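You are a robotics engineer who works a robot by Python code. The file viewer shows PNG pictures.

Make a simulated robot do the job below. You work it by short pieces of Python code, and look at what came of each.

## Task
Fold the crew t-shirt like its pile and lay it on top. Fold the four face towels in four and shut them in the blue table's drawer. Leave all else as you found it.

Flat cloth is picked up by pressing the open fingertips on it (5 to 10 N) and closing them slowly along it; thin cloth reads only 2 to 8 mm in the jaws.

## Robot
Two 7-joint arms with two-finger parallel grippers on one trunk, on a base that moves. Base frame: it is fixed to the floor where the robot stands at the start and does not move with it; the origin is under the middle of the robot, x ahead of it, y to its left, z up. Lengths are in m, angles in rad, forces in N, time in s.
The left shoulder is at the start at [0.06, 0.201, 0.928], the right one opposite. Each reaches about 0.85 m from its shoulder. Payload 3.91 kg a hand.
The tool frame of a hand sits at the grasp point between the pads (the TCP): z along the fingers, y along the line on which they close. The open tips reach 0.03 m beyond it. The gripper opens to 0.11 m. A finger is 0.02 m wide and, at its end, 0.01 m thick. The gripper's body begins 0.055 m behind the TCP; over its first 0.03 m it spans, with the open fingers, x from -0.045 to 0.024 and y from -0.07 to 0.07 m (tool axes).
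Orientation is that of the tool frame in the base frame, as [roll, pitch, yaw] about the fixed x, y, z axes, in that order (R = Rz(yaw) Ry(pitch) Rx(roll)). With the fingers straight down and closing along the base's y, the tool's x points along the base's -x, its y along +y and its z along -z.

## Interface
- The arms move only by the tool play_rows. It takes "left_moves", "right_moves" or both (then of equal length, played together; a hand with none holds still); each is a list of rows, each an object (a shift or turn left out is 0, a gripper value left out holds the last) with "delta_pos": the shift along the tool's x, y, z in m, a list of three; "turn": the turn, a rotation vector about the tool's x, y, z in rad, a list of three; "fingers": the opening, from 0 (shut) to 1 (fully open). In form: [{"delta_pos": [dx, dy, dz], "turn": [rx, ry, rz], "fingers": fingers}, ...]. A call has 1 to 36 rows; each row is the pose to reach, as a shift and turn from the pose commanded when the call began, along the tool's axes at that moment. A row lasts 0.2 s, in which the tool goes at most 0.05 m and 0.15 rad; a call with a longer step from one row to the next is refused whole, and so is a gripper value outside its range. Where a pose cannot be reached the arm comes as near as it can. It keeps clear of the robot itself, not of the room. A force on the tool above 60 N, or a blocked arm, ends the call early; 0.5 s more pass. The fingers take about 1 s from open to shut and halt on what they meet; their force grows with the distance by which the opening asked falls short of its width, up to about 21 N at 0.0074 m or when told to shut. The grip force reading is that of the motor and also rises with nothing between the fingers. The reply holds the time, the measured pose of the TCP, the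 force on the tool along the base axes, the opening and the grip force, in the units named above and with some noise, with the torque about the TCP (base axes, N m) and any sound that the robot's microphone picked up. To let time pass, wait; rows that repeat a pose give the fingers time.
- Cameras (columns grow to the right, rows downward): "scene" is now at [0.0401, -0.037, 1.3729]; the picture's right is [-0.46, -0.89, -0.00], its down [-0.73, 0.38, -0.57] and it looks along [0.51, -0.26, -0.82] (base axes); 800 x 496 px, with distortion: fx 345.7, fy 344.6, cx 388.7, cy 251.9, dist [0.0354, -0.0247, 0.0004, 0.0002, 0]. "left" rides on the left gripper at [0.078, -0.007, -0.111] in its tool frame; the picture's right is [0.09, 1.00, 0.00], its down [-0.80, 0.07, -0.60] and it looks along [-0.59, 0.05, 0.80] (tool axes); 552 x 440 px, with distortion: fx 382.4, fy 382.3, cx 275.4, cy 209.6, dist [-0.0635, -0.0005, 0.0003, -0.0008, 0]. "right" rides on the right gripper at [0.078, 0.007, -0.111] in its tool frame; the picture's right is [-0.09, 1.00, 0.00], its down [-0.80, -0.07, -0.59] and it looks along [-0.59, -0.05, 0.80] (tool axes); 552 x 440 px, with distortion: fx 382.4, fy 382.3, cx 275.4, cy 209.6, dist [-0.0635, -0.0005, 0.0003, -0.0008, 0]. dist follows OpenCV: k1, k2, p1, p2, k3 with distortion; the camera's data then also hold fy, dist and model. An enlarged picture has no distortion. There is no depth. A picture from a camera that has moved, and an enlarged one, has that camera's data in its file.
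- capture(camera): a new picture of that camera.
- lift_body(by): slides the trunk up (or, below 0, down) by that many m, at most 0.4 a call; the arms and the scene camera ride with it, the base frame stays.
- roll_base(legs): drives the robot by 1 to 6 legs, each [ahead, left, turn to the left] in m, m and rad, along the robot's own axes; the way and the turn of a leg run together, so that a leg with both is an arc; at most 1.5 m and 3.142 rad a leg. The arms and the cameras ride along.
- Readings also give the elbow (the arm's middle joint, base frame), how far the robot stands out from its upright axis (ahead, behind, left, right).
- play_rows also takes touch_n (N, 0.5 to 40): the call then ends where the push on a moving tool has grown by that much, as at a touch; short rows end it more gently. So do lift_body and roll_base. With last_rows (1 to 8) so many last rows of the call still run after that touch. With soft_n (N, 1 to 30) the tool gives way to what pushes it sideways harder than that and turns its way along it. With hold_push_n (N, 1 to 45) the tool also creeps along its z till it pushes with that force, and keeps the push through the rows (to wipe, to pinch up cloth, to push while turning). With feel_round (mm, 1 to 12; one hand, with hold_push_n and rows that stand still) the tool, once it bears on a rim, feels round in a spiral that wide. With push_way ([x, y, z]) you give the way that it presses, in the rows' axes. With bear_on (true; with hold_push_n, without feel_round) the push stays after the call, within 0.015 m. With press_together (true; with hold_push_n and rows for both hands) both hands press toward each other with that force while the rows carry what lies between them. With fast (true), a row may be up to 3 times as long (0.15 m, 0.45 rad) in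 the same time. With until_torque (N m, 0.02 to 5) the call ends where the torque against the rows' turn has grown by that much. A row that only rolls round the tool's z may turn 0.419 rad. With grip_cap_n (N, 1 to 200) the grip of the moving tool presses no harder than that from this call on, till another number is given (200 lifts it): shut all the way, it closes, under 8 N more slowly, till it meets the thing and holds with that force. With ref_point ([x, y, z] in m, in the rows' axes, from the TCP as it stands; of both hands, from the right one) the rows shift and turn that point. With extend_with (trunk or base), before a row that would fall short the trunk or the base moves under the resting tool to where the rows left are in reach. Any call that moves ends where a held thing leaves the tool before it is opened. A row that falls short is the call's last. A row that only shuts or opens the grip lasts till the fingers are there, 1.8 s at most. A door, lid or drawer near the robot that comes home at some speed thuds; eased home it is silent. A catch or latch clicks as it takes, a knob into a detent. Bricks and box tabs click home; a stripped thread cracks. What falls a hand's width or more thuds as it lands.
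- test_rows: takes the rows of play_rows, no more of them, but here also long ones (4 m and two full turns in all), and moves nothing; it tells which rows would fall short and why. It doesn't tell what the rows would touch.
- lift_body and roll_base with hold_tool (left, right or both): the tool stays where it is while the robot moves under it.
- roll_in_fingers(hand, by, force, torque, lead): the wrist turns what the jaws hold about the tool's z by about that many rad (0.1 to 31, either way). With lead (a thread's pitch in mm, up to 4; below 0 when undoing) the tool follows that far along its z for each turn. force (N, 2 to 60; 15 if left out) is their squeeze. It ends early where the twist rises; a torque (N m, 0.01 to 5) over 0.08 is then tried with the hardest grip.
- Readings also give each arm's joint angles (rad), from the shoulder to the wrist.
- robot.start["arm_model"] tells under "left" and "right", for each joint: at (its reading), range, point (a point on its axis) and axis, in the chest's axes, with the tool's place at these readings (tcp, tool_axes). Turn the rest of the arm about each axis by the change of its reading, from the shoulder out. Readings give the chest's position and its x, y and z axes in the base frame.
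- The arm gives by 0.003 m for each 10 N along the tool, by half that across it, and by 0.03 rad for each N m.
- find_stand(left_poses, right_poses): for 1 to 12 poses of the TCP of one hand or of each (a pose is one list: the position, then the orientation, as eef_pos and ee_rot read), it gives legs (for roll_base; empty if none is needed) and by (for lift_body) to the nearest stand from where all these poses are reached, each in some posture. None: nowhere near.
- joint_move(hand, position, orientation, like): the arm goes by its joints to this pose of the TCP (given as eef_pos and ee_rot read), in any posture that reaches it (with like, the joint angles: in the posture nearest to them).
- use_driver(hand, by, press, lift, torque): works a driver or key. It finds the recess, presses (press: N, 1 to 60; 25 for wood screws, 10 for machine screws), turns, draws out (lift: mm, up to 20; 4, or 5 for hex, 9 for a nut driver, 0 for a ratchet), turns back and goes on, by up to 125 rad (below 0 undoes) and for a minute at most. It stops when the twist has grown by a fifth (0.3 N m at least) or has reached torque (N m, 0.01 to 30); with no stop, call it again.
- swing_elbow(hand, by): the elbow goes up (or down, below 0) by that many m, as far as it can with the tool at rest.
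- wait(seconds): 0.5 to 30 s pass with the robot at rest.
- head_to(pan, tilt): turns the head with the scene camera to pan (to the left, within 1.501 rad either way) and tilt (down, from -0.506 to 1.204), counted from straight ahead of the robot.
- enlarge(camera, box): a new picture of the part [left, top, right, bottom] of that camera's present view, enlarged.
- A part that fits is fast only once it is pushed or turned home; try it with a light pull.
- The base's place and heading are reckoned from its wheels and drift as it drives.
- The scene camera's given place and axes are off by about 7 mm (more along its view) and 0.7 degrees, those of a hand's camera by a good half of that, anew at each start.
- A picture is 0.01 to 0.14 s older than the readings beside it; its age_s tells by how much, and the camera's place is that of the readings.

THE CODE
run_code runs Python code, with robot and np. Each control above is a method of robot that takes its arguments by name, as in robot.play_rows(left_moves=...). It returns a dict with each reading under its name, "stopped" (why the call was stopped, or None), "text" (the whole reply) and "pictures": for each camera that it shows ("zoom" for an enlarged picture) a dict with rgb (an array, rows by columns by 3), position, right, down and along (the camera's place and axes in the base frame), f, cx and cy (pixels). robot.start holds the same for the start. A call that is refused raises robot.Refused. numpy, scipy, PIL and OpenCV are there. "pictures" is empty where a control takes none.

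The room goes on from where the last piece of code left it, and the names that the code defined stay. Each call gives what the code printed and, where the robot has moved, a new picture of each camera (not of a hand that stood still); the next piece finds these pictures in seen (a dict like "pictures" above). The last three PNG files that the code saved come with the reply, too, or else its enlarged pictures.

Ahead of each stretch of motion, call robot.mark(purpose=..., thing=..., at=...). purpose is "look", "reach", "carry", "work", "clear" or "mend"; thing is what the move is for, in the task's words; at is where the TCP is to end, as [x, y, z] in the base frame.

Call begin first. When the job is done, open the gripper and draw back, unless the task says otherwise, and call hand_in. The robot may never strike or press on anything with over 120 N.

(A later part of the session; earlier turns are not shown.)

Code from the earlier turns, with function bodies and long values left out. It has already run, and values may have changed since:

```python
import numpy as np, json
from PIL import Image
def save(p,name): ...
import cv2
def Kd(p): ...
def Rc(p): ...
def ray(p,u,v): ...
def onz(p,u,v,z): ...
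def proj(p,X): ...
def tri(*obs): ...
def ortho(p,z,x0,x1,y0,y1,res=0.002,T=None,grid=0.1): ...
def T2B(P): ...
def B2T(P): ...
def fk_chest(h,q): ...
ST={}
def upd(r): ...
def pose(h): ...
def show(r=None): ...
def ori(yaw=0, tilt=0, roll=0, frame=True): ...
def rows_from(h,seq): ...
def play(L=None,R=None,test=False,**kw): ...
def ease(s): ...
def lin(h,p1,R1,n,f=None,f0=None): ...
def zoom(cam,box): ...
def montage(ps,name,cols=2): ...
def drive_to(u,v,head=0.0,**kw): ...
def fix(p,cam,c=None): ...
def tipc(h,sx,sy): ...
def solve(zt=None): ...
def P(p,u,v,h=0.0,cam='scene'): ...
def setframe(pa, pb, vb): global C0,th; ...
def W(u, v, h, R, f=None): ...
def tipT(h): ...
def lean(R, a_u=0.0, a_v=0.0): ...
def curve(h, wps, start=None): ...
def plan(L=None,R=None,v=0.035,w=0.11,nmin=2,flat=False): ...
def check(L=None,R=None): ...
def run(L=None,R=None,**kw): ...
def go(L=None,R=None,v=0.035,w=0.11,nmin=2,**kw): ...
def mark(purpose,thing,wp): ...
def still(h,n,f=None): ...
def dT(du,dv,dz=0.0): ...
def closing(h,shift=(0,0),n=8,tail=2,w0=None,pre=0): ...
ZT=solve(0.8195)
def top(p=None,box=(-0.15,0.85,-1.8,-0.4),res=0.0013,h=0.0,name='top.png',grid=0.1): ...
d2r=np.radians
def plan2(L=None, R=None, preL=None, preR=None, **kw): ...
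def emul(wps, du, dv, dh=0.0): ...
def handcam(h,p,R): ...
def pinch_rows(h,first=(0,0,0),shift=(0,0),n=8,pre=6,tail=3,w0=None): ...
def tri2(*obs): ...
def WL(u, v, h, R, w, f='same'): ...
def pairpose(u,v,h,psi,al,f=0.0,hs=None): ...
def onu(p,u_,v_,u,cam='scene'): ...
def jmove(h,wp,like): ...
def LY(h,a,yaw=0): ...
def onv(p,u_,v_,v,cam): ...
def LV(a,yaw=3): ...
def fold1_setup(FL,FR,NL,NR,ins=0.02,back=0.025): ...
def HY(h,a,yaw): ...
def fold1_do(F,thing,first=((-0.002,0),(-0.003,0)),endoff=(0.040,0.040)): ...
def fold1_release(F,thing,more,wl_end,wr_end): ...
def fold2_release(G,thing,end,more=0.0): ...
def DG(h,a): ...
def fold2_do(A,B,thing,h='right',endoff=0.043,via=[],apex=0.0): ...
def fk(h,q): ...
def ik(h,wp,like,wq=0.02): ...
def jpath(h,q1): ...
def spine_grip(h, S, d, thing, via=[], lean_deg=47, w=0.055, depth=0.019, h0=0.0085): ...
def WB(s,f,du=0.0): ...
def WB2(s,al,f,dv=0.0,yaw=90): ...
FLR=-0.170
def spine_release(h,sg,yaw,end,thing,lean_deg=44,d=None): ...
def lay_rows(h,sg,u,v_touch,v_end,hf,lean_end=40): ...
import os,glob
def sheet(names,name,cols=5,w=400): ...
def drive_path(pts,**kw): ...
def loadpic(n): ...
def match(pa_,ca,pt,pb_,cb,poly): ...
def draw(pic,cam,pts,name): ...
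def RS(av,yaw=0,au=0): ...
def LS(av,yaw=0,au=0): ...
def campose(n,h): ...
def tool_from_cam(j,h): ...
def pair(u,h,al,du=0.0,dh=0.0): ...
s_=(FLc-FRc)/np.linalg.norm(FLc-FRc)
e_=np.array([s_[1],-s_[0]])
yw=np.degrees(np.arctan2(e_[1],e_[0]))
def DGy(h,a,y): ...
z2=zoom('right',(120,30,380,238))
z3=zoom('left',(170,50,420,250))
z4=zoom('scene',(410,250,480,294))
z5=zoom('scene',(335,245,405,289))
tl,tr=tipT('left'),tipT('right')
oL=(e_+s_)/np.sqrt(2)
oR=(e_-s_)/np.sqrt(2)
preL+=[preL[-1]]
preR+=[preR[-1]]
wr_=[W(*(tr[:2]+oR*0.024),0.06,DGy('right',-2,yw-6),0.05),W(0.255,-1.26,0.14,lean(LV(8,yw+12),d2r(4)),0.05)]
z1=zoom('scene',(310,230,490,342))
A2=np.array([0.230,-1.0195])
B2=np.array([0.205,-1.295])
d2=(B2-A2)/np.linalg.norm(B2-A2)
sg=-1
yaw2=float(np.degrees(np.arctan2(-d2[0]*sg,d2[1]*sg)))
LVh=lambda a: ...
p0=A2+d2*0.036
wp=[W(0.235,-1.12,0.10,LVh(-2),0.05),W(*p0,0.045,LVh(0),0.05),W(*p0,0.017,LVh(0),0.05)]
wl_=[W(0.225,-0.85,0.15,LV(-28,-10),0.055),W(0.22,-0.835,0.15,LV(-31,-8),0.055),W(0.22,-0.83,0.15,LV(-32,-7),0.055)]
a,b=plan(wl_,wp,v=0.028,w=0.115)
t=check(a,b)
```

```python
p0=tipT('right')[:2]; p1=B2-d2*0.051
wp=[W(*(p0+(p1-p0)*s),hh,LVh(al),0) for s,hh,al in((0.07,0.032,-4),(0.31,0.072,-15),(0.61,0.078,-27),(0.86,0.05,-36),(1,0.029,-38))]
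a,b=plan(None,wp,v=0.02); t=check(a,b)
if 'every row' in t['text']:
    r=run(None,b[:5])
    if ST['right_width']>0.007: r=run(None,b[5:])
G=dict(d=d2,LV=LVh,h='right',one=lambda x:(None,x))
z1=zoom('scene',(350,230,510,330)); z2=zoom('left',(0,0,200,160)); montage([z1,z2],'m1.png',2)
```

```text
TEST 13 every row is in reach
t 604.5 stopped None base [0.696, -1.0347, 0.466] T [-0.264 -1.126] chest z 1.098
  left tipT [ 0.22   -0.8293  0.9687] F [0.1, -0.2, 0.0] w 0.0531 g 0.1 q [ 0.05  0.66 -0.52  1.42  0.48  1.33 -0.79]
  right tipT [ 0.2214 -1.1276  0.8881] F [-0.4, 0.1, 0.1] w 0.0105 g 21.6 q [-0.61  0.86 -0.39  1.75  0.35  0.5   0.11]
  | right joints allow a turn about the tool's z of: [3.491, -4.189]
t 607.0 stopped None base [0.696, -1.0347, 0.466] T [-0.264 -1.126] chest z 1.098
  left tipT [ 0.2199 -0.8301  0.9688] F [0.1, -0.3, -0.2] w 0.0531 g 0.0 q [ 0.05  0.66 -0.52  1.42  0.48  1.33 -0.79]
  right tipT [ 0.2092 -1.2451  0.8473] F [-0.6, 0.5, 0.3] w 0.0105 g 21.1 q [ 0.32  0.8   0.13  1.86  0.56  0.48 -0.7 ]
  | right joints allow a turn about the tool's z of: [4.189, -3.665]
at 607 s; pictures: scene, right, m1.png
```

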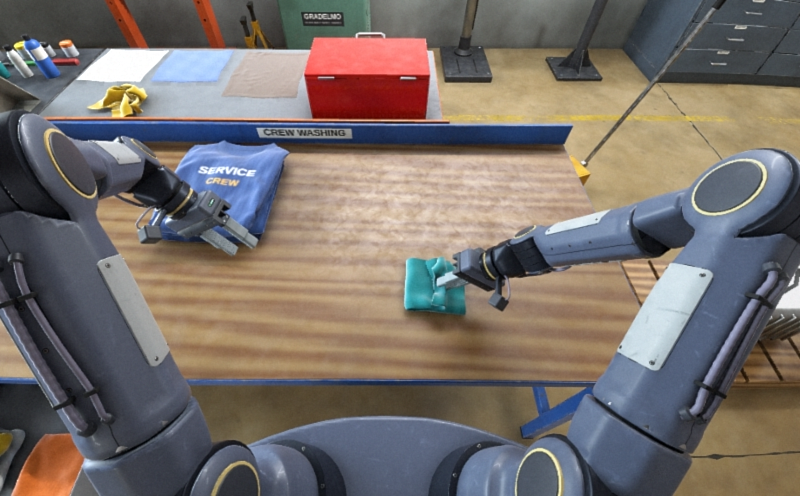

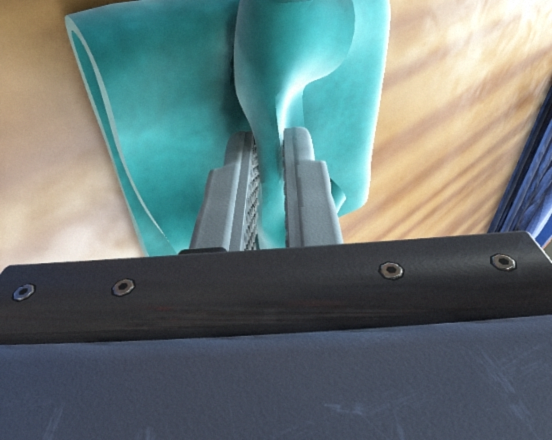

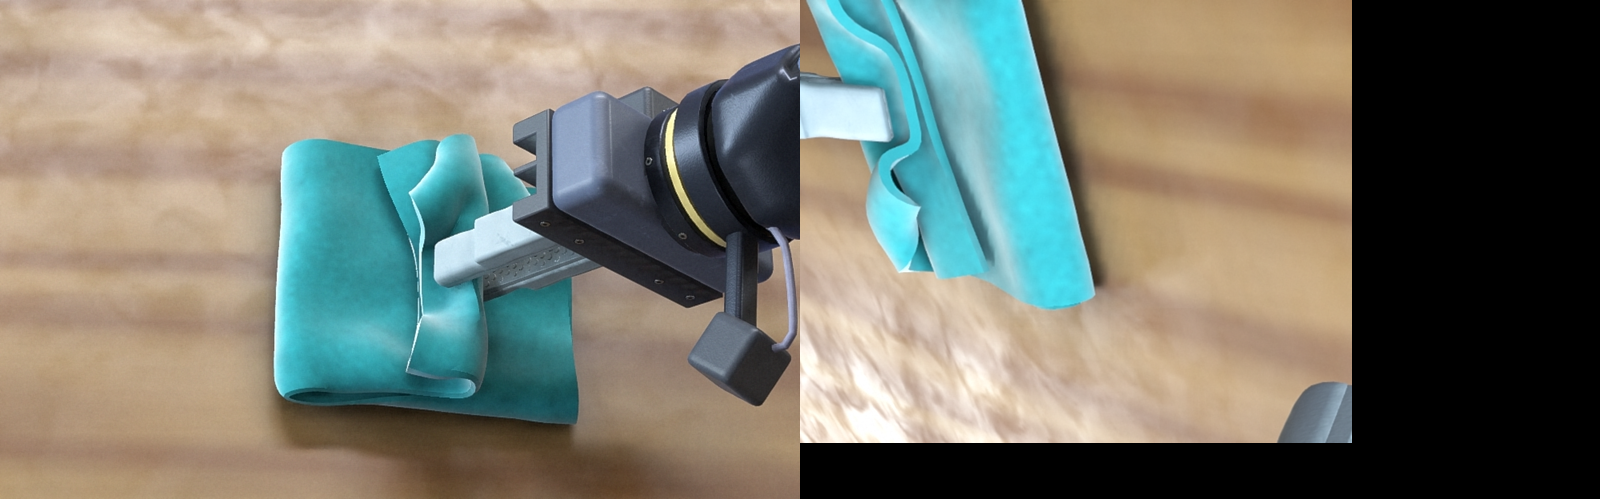

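```python
fold2_release(G,'teal face towel',W(0.16,-1.38,0.14,lean(LV(0,20),d2r(8)),0.04))
z1=zoom('scene',(370,240,510,328)); Image.fromarray(z1['rgb']).save('z.png')
Image.fromarray(ortho(fix(z1,'scene'),ZT+0.016,0.10,0.34,-1.36,-1.08,0.0004,T=T2B,grid=0.05)).save('o1.png')
```

```text
TEST 14 every row is in reach
t 610.7 stopped None base [0.696, -1.0347, 0.466] T [-0.264 -1.126] chest z 1.0975
  left tipT [ 0.2202 -0.8295  0.9688] F [0.1, -0.1, -0.3] w 0.0531 g 0.1 q [ 0.05  0.66 -0.52  1.42  0.48  1.33 -0.78]
  right tipT [ 0.1598 -1.3793  0.9595] F [-0.6, 0.6, 0.1] w 0.0403 g 0.0 q [-0.53  0.38 -0.71  2.02 -0.13  0.65 -0.39]
  | right joints allow a turn about the tool's z of: [4.538, -2.967]
at 611 s; pictures: scene, right, z.png, o1.png
```

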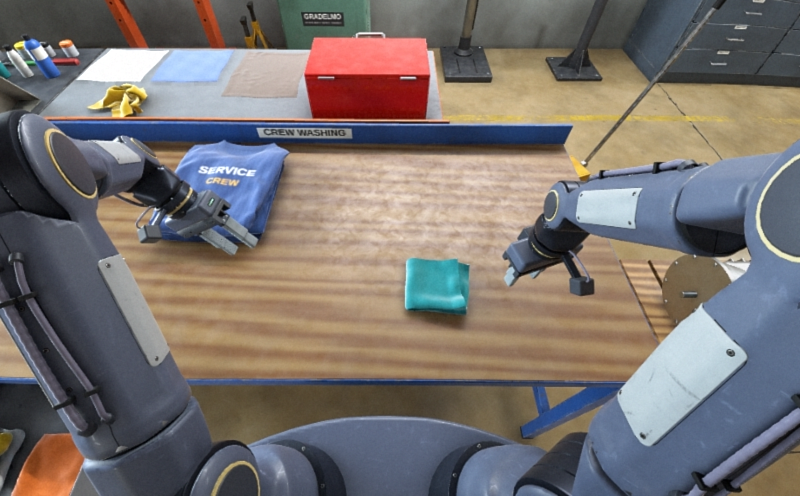

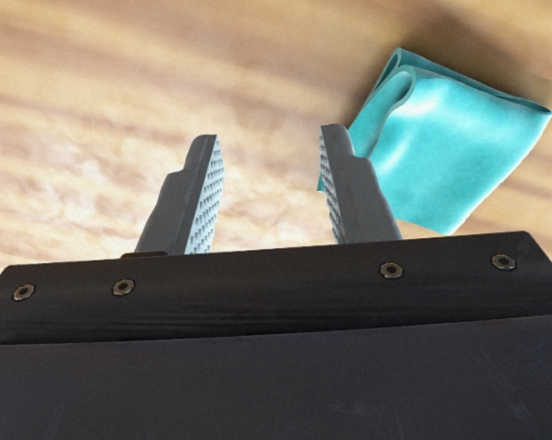

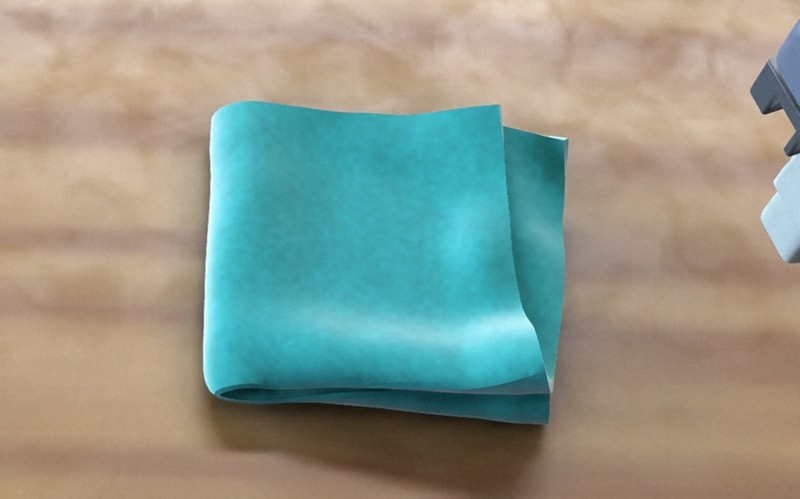

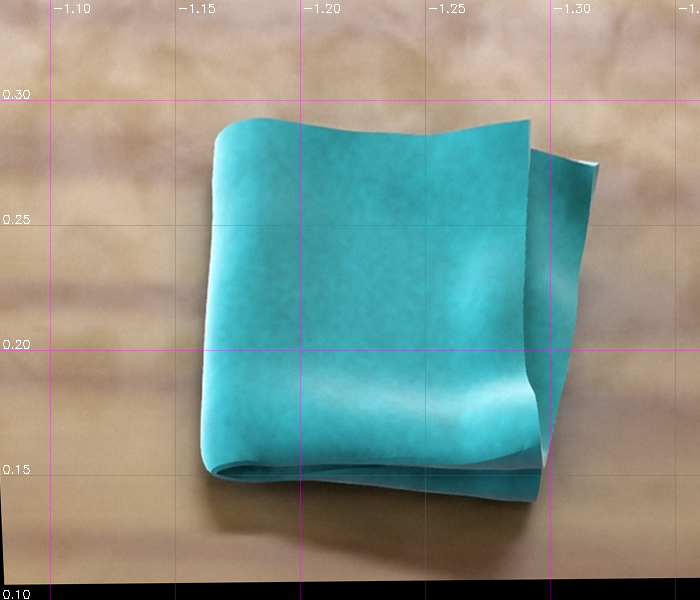

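```python
Gs=spine_grip('left',(0.219,-1.163),(-0.045,-1),'teal face towel',via=[W(0.222,-0.99,0.10,LV(-42,-4),0.055)],h0=0.0095)
print(Gs is not None)
```

```text
TEST 29 every row is in reach
t 615.0 stopped None base [0.696, -1.0347, 0.466] T [-0.264 -1.126] chest z 1.097
  left tipT [ 0.2169 -1.198   0.8499] F [-0.1, -0.4, -0.2] w 0.0531 g 0.0 q [-0.24  1.07 -0.11  1.62  1.02  0.68 -0.74]
  right tipT [ 0.1601 -1.3801  0.959 ] F [-0.8, 0.5, 0.0] w 0.0403 g 0.0 q [-0.54  0.38 -0.71  2.02 -0.13  0.65 -0.39]
  | left joints allow a turn about the tool's z of: [3.84, -3.84]
t 617.8 stopped None base [0.696, -1.0347, 0.466] T [-0.264 -1.126] chest z 1.097
  left tipT [ 0.2172 -1.1918  0.8342] F [0.3, 0.3, 2.3] w 0.0088 g 20.4 q [-0.2   1.1  -0.09  1.62  1.03  0.66 -0.8 ]
  right tipT [ 0.1601 -1.3799  0.959 ] F [-0.9, 0.4, 0.0] w 0.0403 g 0.0 q [-0.53  0.38 -0.71  2.02 -0.13  0.65 -0.39]
  | left joints allow a turn about the tool's z of: [3.665, -3.84]
True
at 618 s; pictures: scene, left
```

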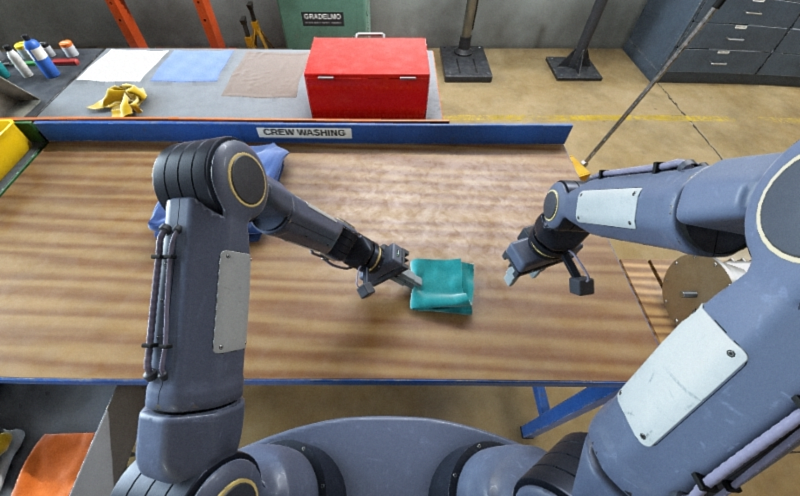

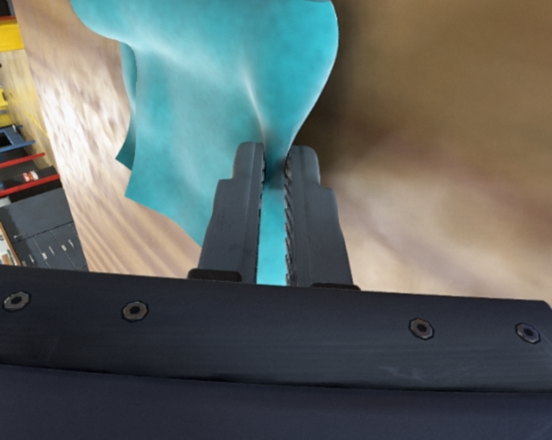

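```python
t0=tipT('left')
wp=[W(t0[0],t0[1]-0.012,0.06,LV(-45,-2),0),W(t0[0],t0[1]-0.016,0.14,LV(-39,-1),0),W(t0[0]-0.005,t0[1]-0.005,0.175,LV(-36,0),0)]
mark('carry','teal face towel',W(-0.138,-0.368,FLR+0.044,LV(-40,0)))
a,b=plan(wp,None,v=0.022); t=check(a,b)
if 'every row' in t['text']:
    r=run(a,b)
    if ST['left_width']>0.007:
        r=drive_path([(-0.56,-0.95,0),(-0.60,-0.40,0)]); show(r)
        r=upd(robot.head_to(pan=0.0,tilt=1.0))
pN=top(box=(-0.4,0.3,-0.9,0.1),res=0.001)
```

```text
TEST 9 every row is in reach
t 620.0 stopped None base [0.696, -1.0347, 0.466] T [-0.264 -1.126] chest z 1.0978
  left tipT [ 0.2125 -1.1973  0.9935] F [0.2, 0.0, -0.5] w 0.009 g 17.3 q [-0.63  0.76 -0.38  1.63  0.73  0.84 -0.16]
  right tipT [ 0.1601 -1.3801  0.959 ] F [-0.8, 0.5, 0.1] w 0.0403 g 0.0 q [-0.53  0.39 -0.71  2.02 -0.13  0.65 -0.39]
  | left joints allow a turn about the tool's z of: [4.189, -3.491]
legs [[-0.296, 0.176, -0.002], [-0.04, 0.55, 0.0]]
t 625.3 stopped None base [0.0715, -0.5445, 0.48] T [-0.603 -0.408] chest z 1.0978
  left tipT [-0.126  -0.4793  0.9933] F [-0.1, -0.3, -1.1] w 0.009 g 16.7 q [-0.63  0.76 -0.38  1.63  0.73  0.84 -0.16]
  right tipT [-0.1771 -0.6624  0.9588] F [-0.9, 0.4, -0.1] w 0.0403 g 0.1 q [-0.53  0.39 -0.71  2.02 -0.13  0.65 -0.39]
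at 627 s; pictures: scene, right, left, top.png
```

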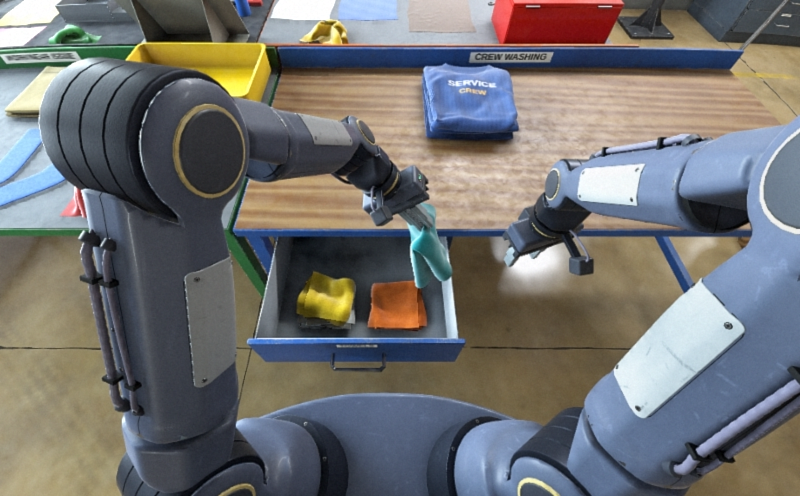

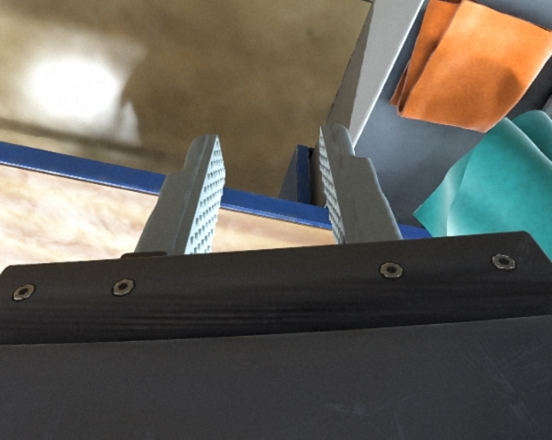

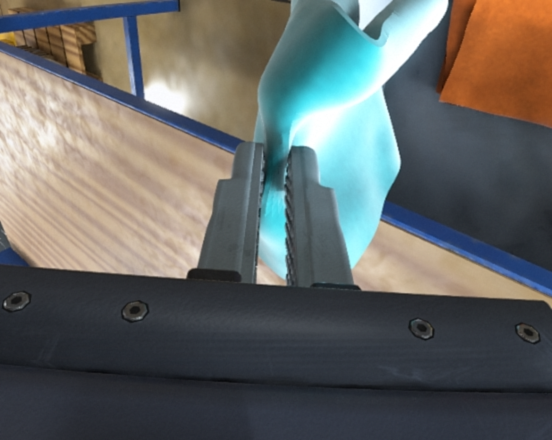

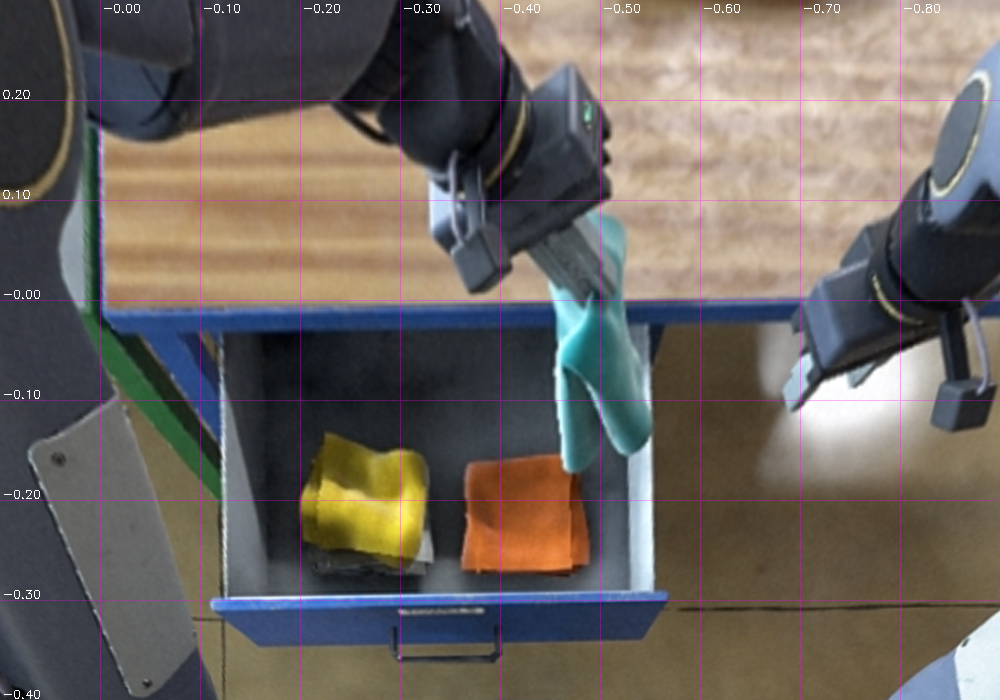

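```python
za=zoom('scene',(215,190,348,273)); zb_=zoom('scene',(560,190,693,273)); zc_=zoom('scene',(240,225,480,375)); zd_=zoom('scene',(280,255,440,355))
montage([za,zb_,zc_,zd_],'m1.png',2)
```

```text
at 627 s; pictures: m1.png
```

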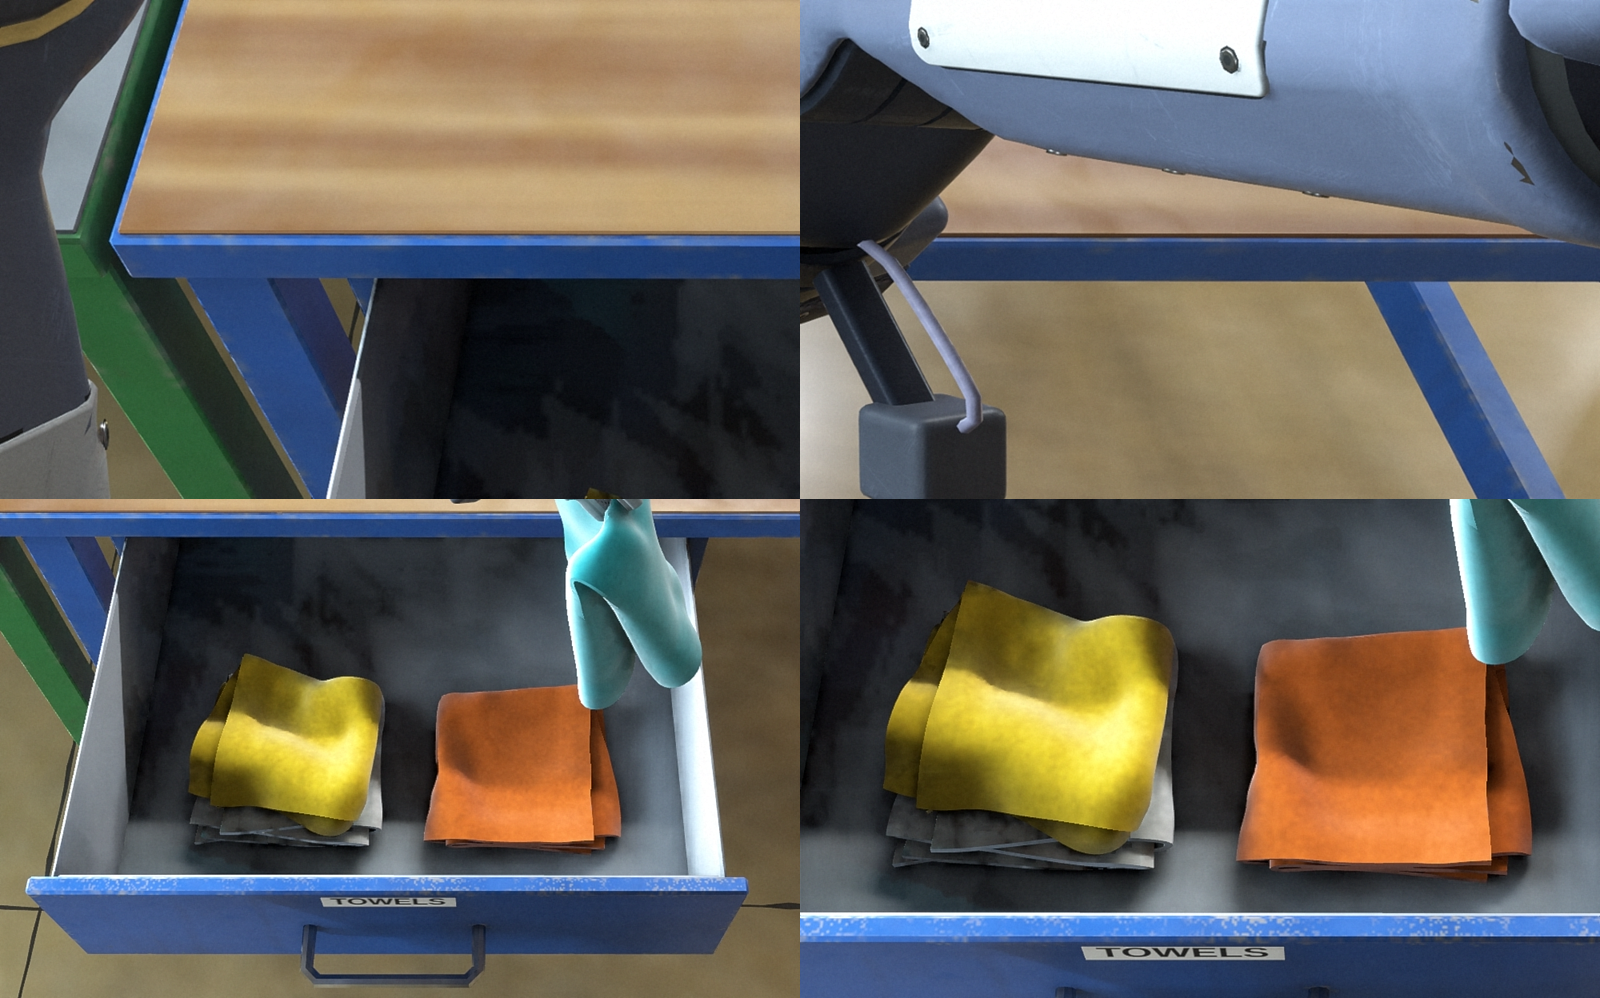

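```python
pa=T2B(P(za,113,238))[0]; pb=T2B(P(zb_,700,240))[0]
setframe(pa,pb,-float(np.linalg.norm((pa-pb)[:2]))); show()
for n,px in dict(o_fl=(462,145),o_fr=(670,130),o_nl=(437,362),o_nr=(690,367),o_r=(732,345)).items(): print(n,np.round(P(zd_,*px,h=FLR+0.02),3))
for n,px in dict(y_fl=(170,83),y_fr=(372,125),y_nl=(118,308),y_nr=(335,330),y_l=(85,290)).items(): print(n,np.round(P(zd_,*px,h=FLR+0.04),3))
print('panel',P(zc_,26,379,h=-0.035),P(zc_,746,379,h=-0.035),'handle',P(zc_,393,481,h=-0.110))
pl_=robot.capture(camera='left')['pictures']['left']; pr=robot.capture(camera='right')['pictures']['right']
print('bottoms',P(zc_,600,208,h=0.05),P(zc_,680,186,h=0.06))
```

```text
t 626.4 stopped None base [0.0714, -0.5444, 0.48] T [-0.597 -0.393] chest z 1.0978
  left tipT [-0.1213 -0.4718  0.9934] F [-0.1, -0.2, -0.8] w 0.009 g 16.8 q [-0.63  0.76 -0.38  1.63  0.73  0.84 -0.16]
  right tipT [-0.1755 -0.6539  0.959 ] F [-0.8, 0.2, -0.1] w 0.0403 g 0.0 q [-0.53  0.39 -0.71  2.02 -0.13  0.65 -0.39]
o_fl [-0.078 -0.353  0.669]
o_fr [-0.068 -0.47   0.669]
o_nl [-0.206 -0.343  0.669]
o_nr [-0.209 -0.475  0.669]
o_r [-0.196 -0.498  0.669]
y_fl [-0.049 -0.188  0.689]
y_fr [-0.076 -0.303  0.689]
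y_nl [-0.185 -0.177  0.689]
y_nr [-0.196 -0.291  0.689]
y_l [-0.174 -0.159  0.689]
panel [-0.27687537 -0.0857902   0.7840783 ] [-0.27634387 -0.56560062  0.7840783 ] handle [-0.32348415 -0.32717006  0.7090783 ]
bottoms [-0.19296293 -0.46591006  0.8690783 ] [-0.18226031 -0.51708664  0.8790783 ]
at 627 s; pictures: none, as the robot has not moved
```

```python
u_,vt,ve,hf=-0.146,-0.474,-0.357,FLR+0.022
w1=[W(-0.138,-0.470,0.09,LV(-38,0),0),W(u_,vt,hf+0.135,LV(-41,0),0)]
rows,_=plan(w1,None,v=0.02)
D=ve-vt
w2=[W(u_,vt+D*s,hf+hh,LV(-al,0),0) for s,hh,al in((0.08,0.124,42),(0.43,0.112,42),(0.80,0.085,40),(0.97,0.05,36),(1,0.022,33))]
rows,_=plan2(w2,None,rows,None,v=0.016)
t=check(rows,None)
if 'every row' in t['text']: r=run(rows,None)
zd_=zoom('scene',(280,245,460,357))
```

```text
TEST 23 every row is in reach
t 633.1 stopped None base [0.0714, -0.5444, 0.48] T [-0.597 -0.393] chest z 1.0978
  left tipT [-0.1461 -0.3578  0.6929] F [-0.2, 0.3, 0.6] w 0.0086 g 17.1 q [ 0.01  1.28 -0.11  1.65  1.    0.4  -1.01]
  right tipT [-0.1754 -0.6536  0.9591] F [-0.9, 0.1, -0.1] w 0.0403 g 0.1 q [-0.53  0.39 -0.71  2.02 -0.13  0.65 -0.39]
  | left joints allow a turn about the tool's z of: [3.665, -4.189]
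at 633 s; pictures: scene, left, 607_zoom.png
```

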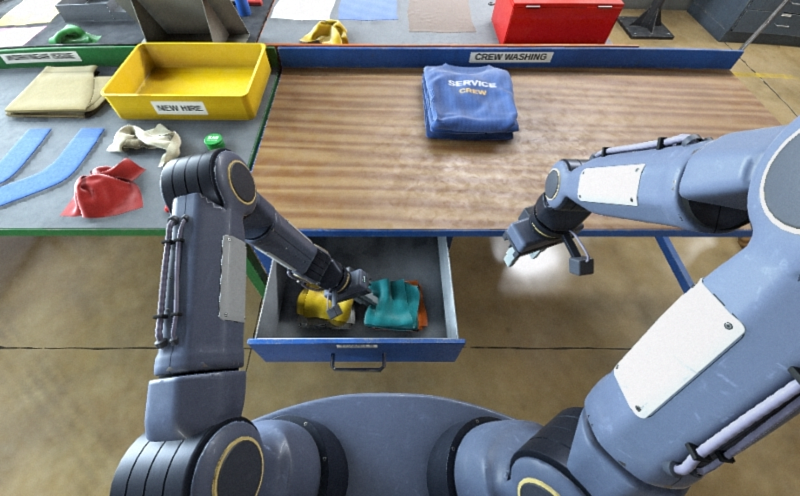

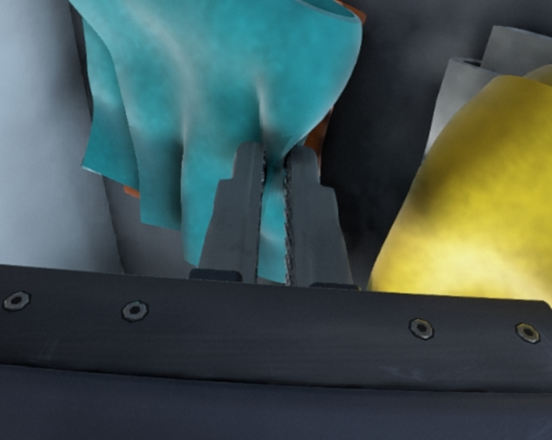

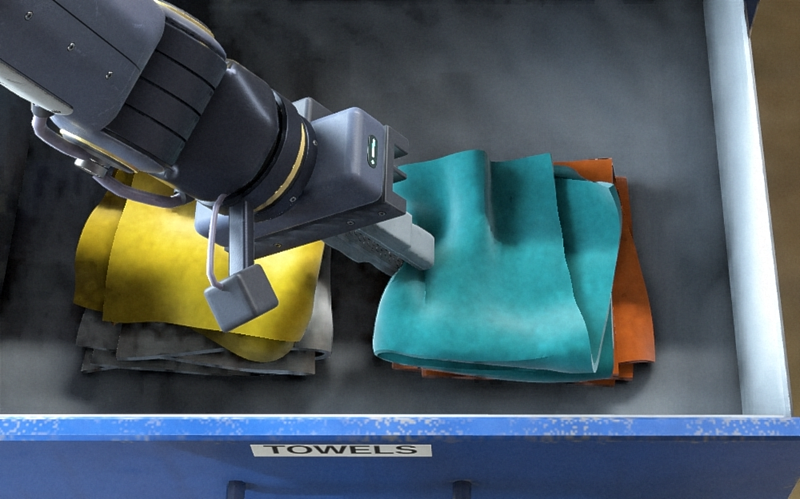

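```python
r=spine_release('left',-1,0,[W(-0.15,-0.22,0.04,LV(-18,0),0.045),W(-0.16,-0.05,0.13,lean(LV(-8,0),d2r(6)),0.045)],'teal face towel',lean_deg=33)
zd_=zoom('scene',(280,255,440,355)); Image.fromarray(zd_['rgb']).save('z.png')
Image.fromarray(ortho(fix(zd_,'scene'),ZT+FLR+0.04,-0.26,0.0,-0.55,-0.1,0.0004,T=T2B,grid=0.05)).save('o1.png')
```

```text
TEST 19 every row is in reach
t 637.4 stopped None base [0.0714, -0.5444, 0.48] T [-0.597 -0.393] chest z 1.0975
  left tipT [-0.1608 -0.0493  0.9496] F [-0.1, -0.2, -0.5] w 0.0451 g 0.1 q [-0.32  0.51 -0.92  1.82  0.36  0.83 -0.74]
  right tipT [-0.1755 -0.6534  0.9592] F [-0.9, 0.2, 0.1] w 0.0403 g 0.1 q [-0.53  0.39 -0.71  2.02 -0.13  0.65 -0.39]
  | left joints allow a turn about the tool's z of: [2.618, -4.363]
at 637 s; pictures: scene, left, z.png, o1.png
```

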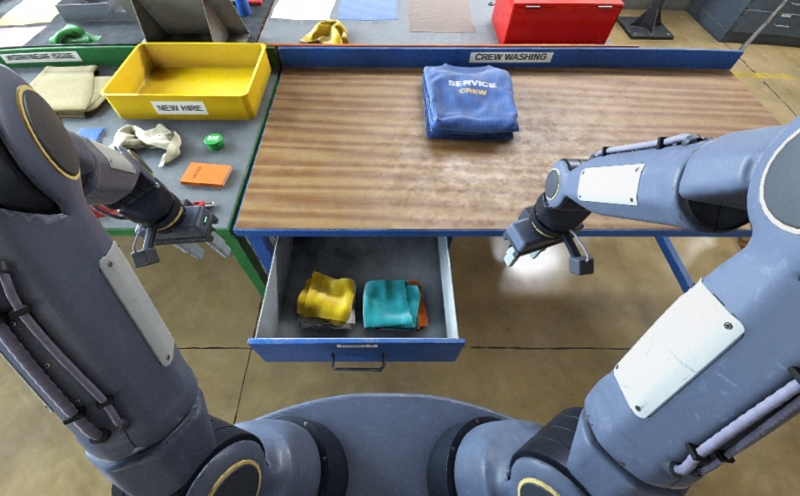

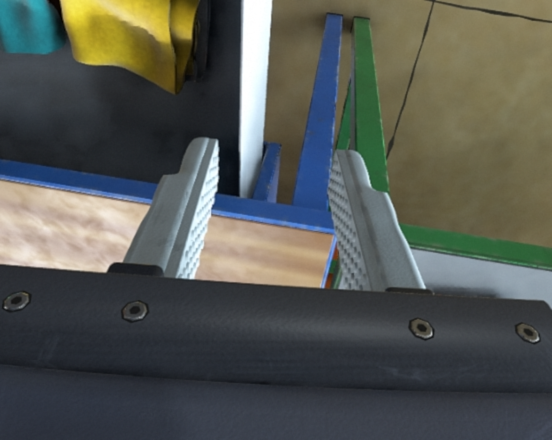

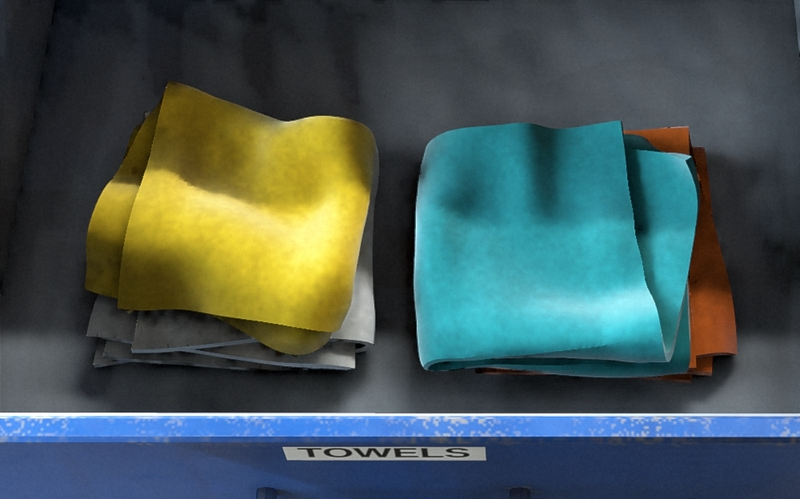

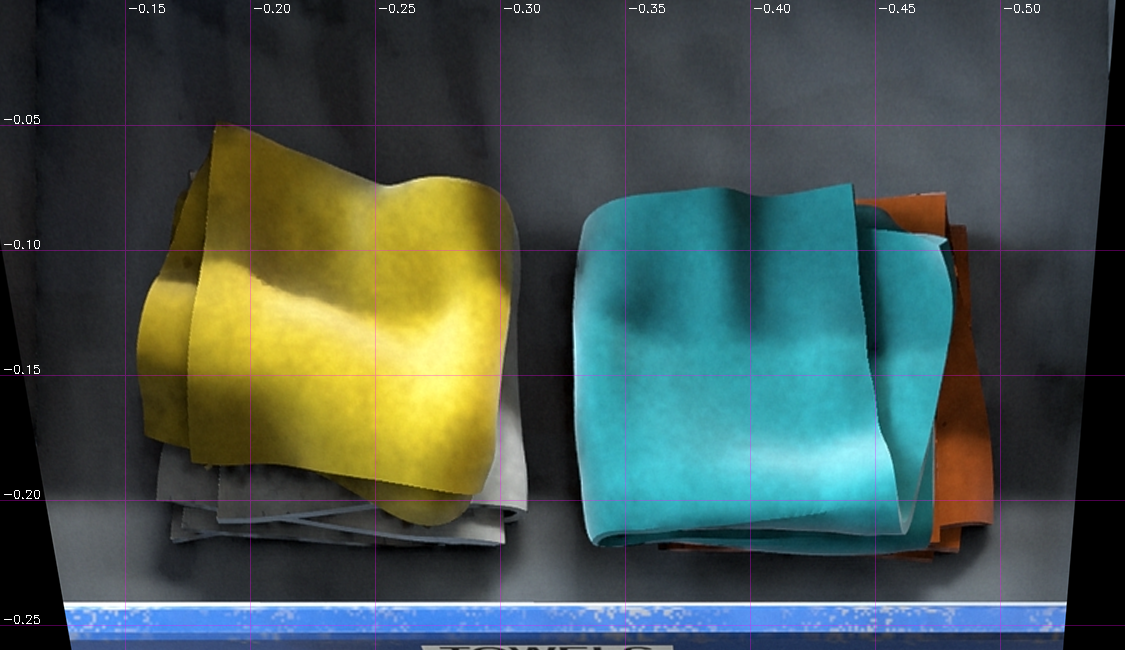

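```python
zy=zoom('scene',(285,262,375,335)); zl=zoom('left',(30,0,230,160))
def gam(im,g=0.65): return (255*(im/255.0)**g).astype(np.uint8)
montage([gam(zy['rgb']),gam(zl['rgb'])],'m1.png',2)
im=np.array(Image.open(sorted(glob.glob('pics/*zoom.png'))[0]))
print([os.path.basename(f) for f in sorted(glob.glob('pics/*zoom.png')) if 480<=int(os.path.basename(f)[:3])<=500])
```

```text
['480_zoom.png', '491_zoom.png', '492_zoom.png', '493_zoom.png', '494_zoom.png', '500_zoom.png']
at 637 s; pictures: m1.png
```

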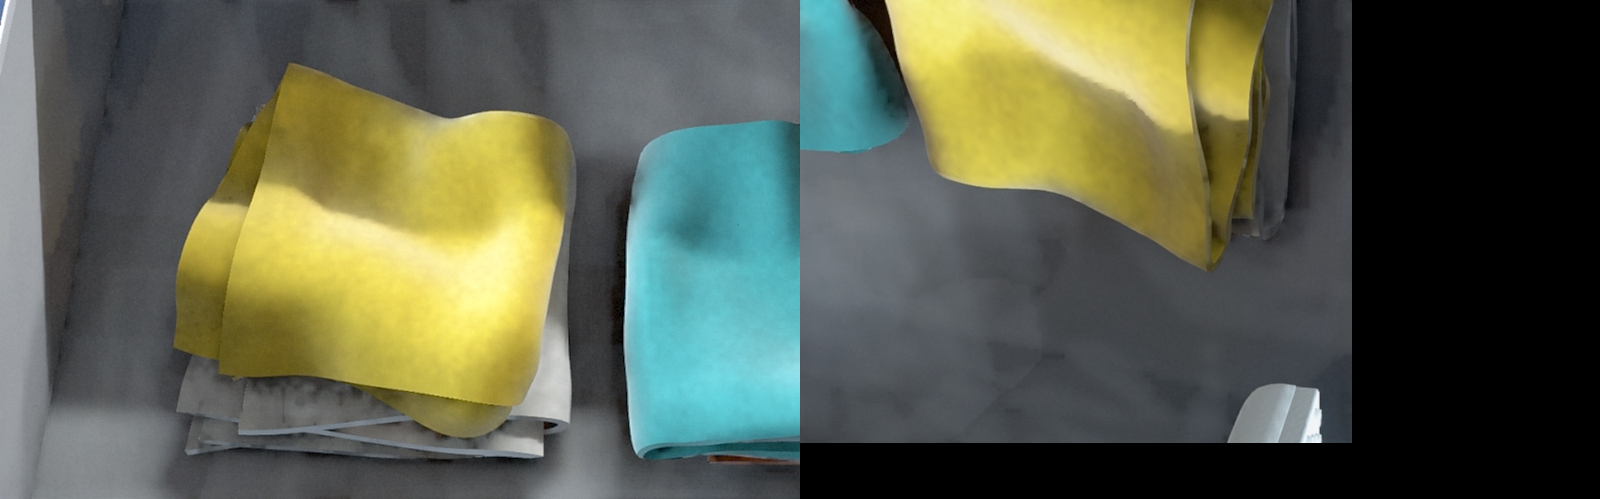

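```python
al=sorted(glob.glob('pics/*.png'))
print([os.path.basename(f) for f in al if 386<=int(os.path.basename(f)[:3])<=405])
def L_(n): return np.array(Image.open('pics/%s.png'%n).convert('RGB'))
i1=cv2.resize(gam(L_('493_zoom'))[60:400,60:480],None,fx=1.9,fy=1.9,interpolation=cv2.INTER_CUBIC)
i2=cv2.resize(gam(L_('414_zoom'))[330:499,130:400],None,fx=2.9,fy=2.9,interpolation=cv2.INTER_CUBIC)
montage([i1,i2],'m1.png',2)
sel=[f for f in al if 386<=int(os.path.basename(f)[:3])<=403 and 'right' in f]
montage([np.array(Image.open(f).convert('RGB')) for f in sel[-4:]],'m2.png',2)
```

```text
['387_left.png', '387_right.png', '387_scene.png', '389_left.png', '389_right.png', '389_scene.png', '394_left.png', '394_right.png', '394_scene.png', '397_left.png', '397_right.png', '397_scene.png', '400_zoom.png', '401_left.png', '401_right.png', '401_scene.png', '404_zoom.png', '405_left.png', '405_right.png', '405_scene.png']
at 637 s; pictures: m1.png, m2.png
```

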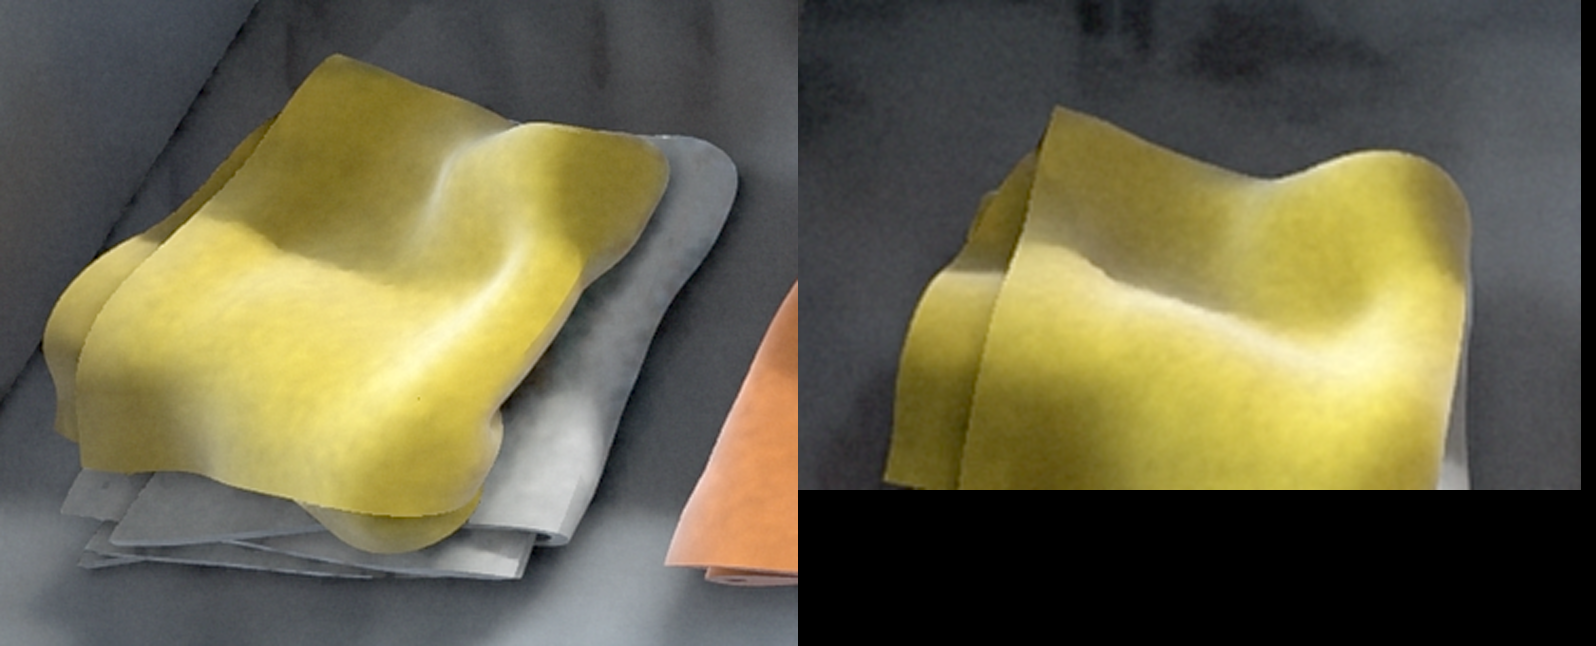

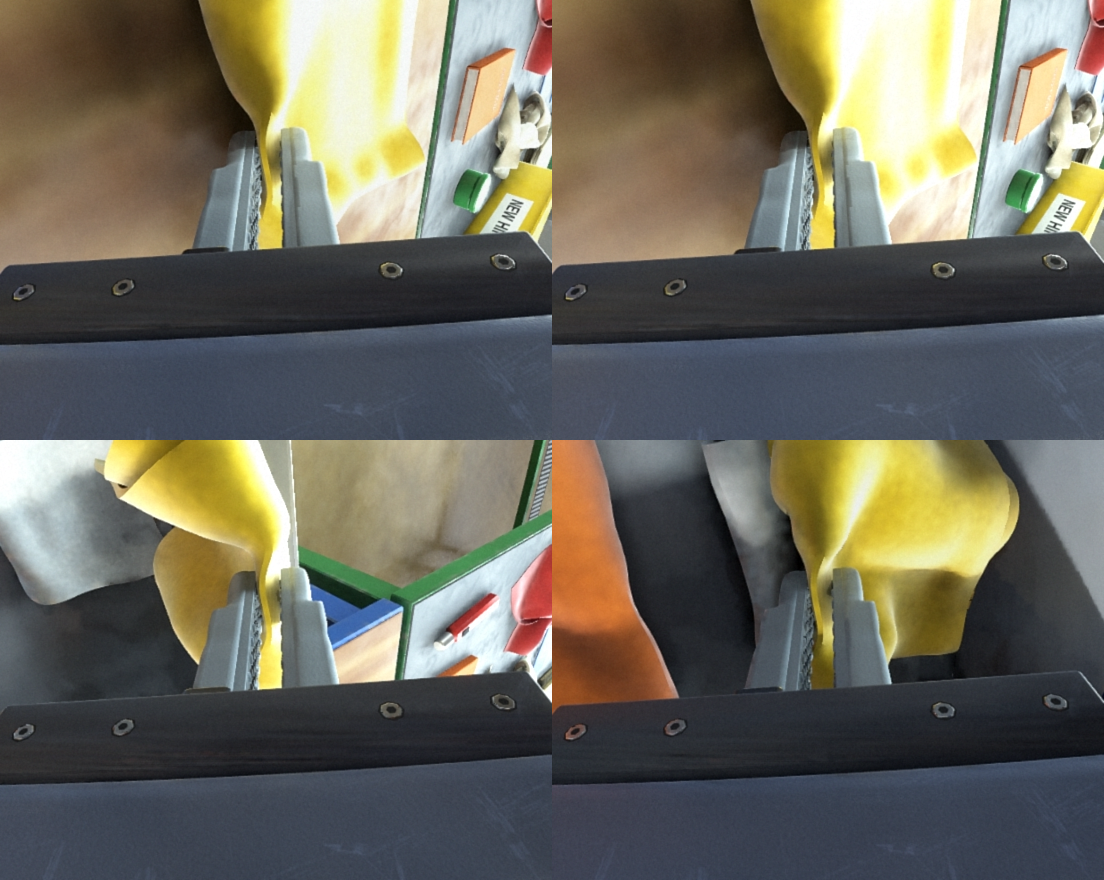

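```python
Ry=LV(30,-4)
robot.mark(purpose='mend',thing='yellow face towel',at=[float(x) for x in W(-0.135,-0.28,FLR+0.04,Ry)[0]])
wp=[W(-0.15,-0.47,0.06,lean(LV(18,6),d2r(2)),0.048),WL(-0.137,-0.345,FLR+0.085,Ry,0.05)]
a,b=plan(None,wp,v=0.03); t=check(a,b)
if 'every row' in t['text']: r=run(a,b)
zr=zoom('right',(130,0,500,296)); zy2=zoom('scene',(285,262,385,335))
montage([gam(zr['rgb']),gam(zy2['rgb'])],'m1.png',2)
```

```text
TEST 15 every row is in reach
t 641.3 stopped None base [0.0714, -0.5444, 0.48] T [-0.597 -0.393] chest z 1.0975
  left tipT [-0.1605 -0.0492  0.9492] F [0.1, -0.3, -0.4] w 0.0451 g 0.1 q [-0.32  0.51 -0.92  1.82  0.36  0.82 -0.74]
  right tipT [-0.1352 -0.3233  0.7465] F [-0.5, -0.4, -0.2] w 0.0483 g 0.1 q [-0.22  1.24  0.03  1.62  0.58  0.24 -0.27]
  | right joints allow a turn about the tool's z of: [3.84, -4.189]
at 641 s; pictures: scene, right, m1.png
```

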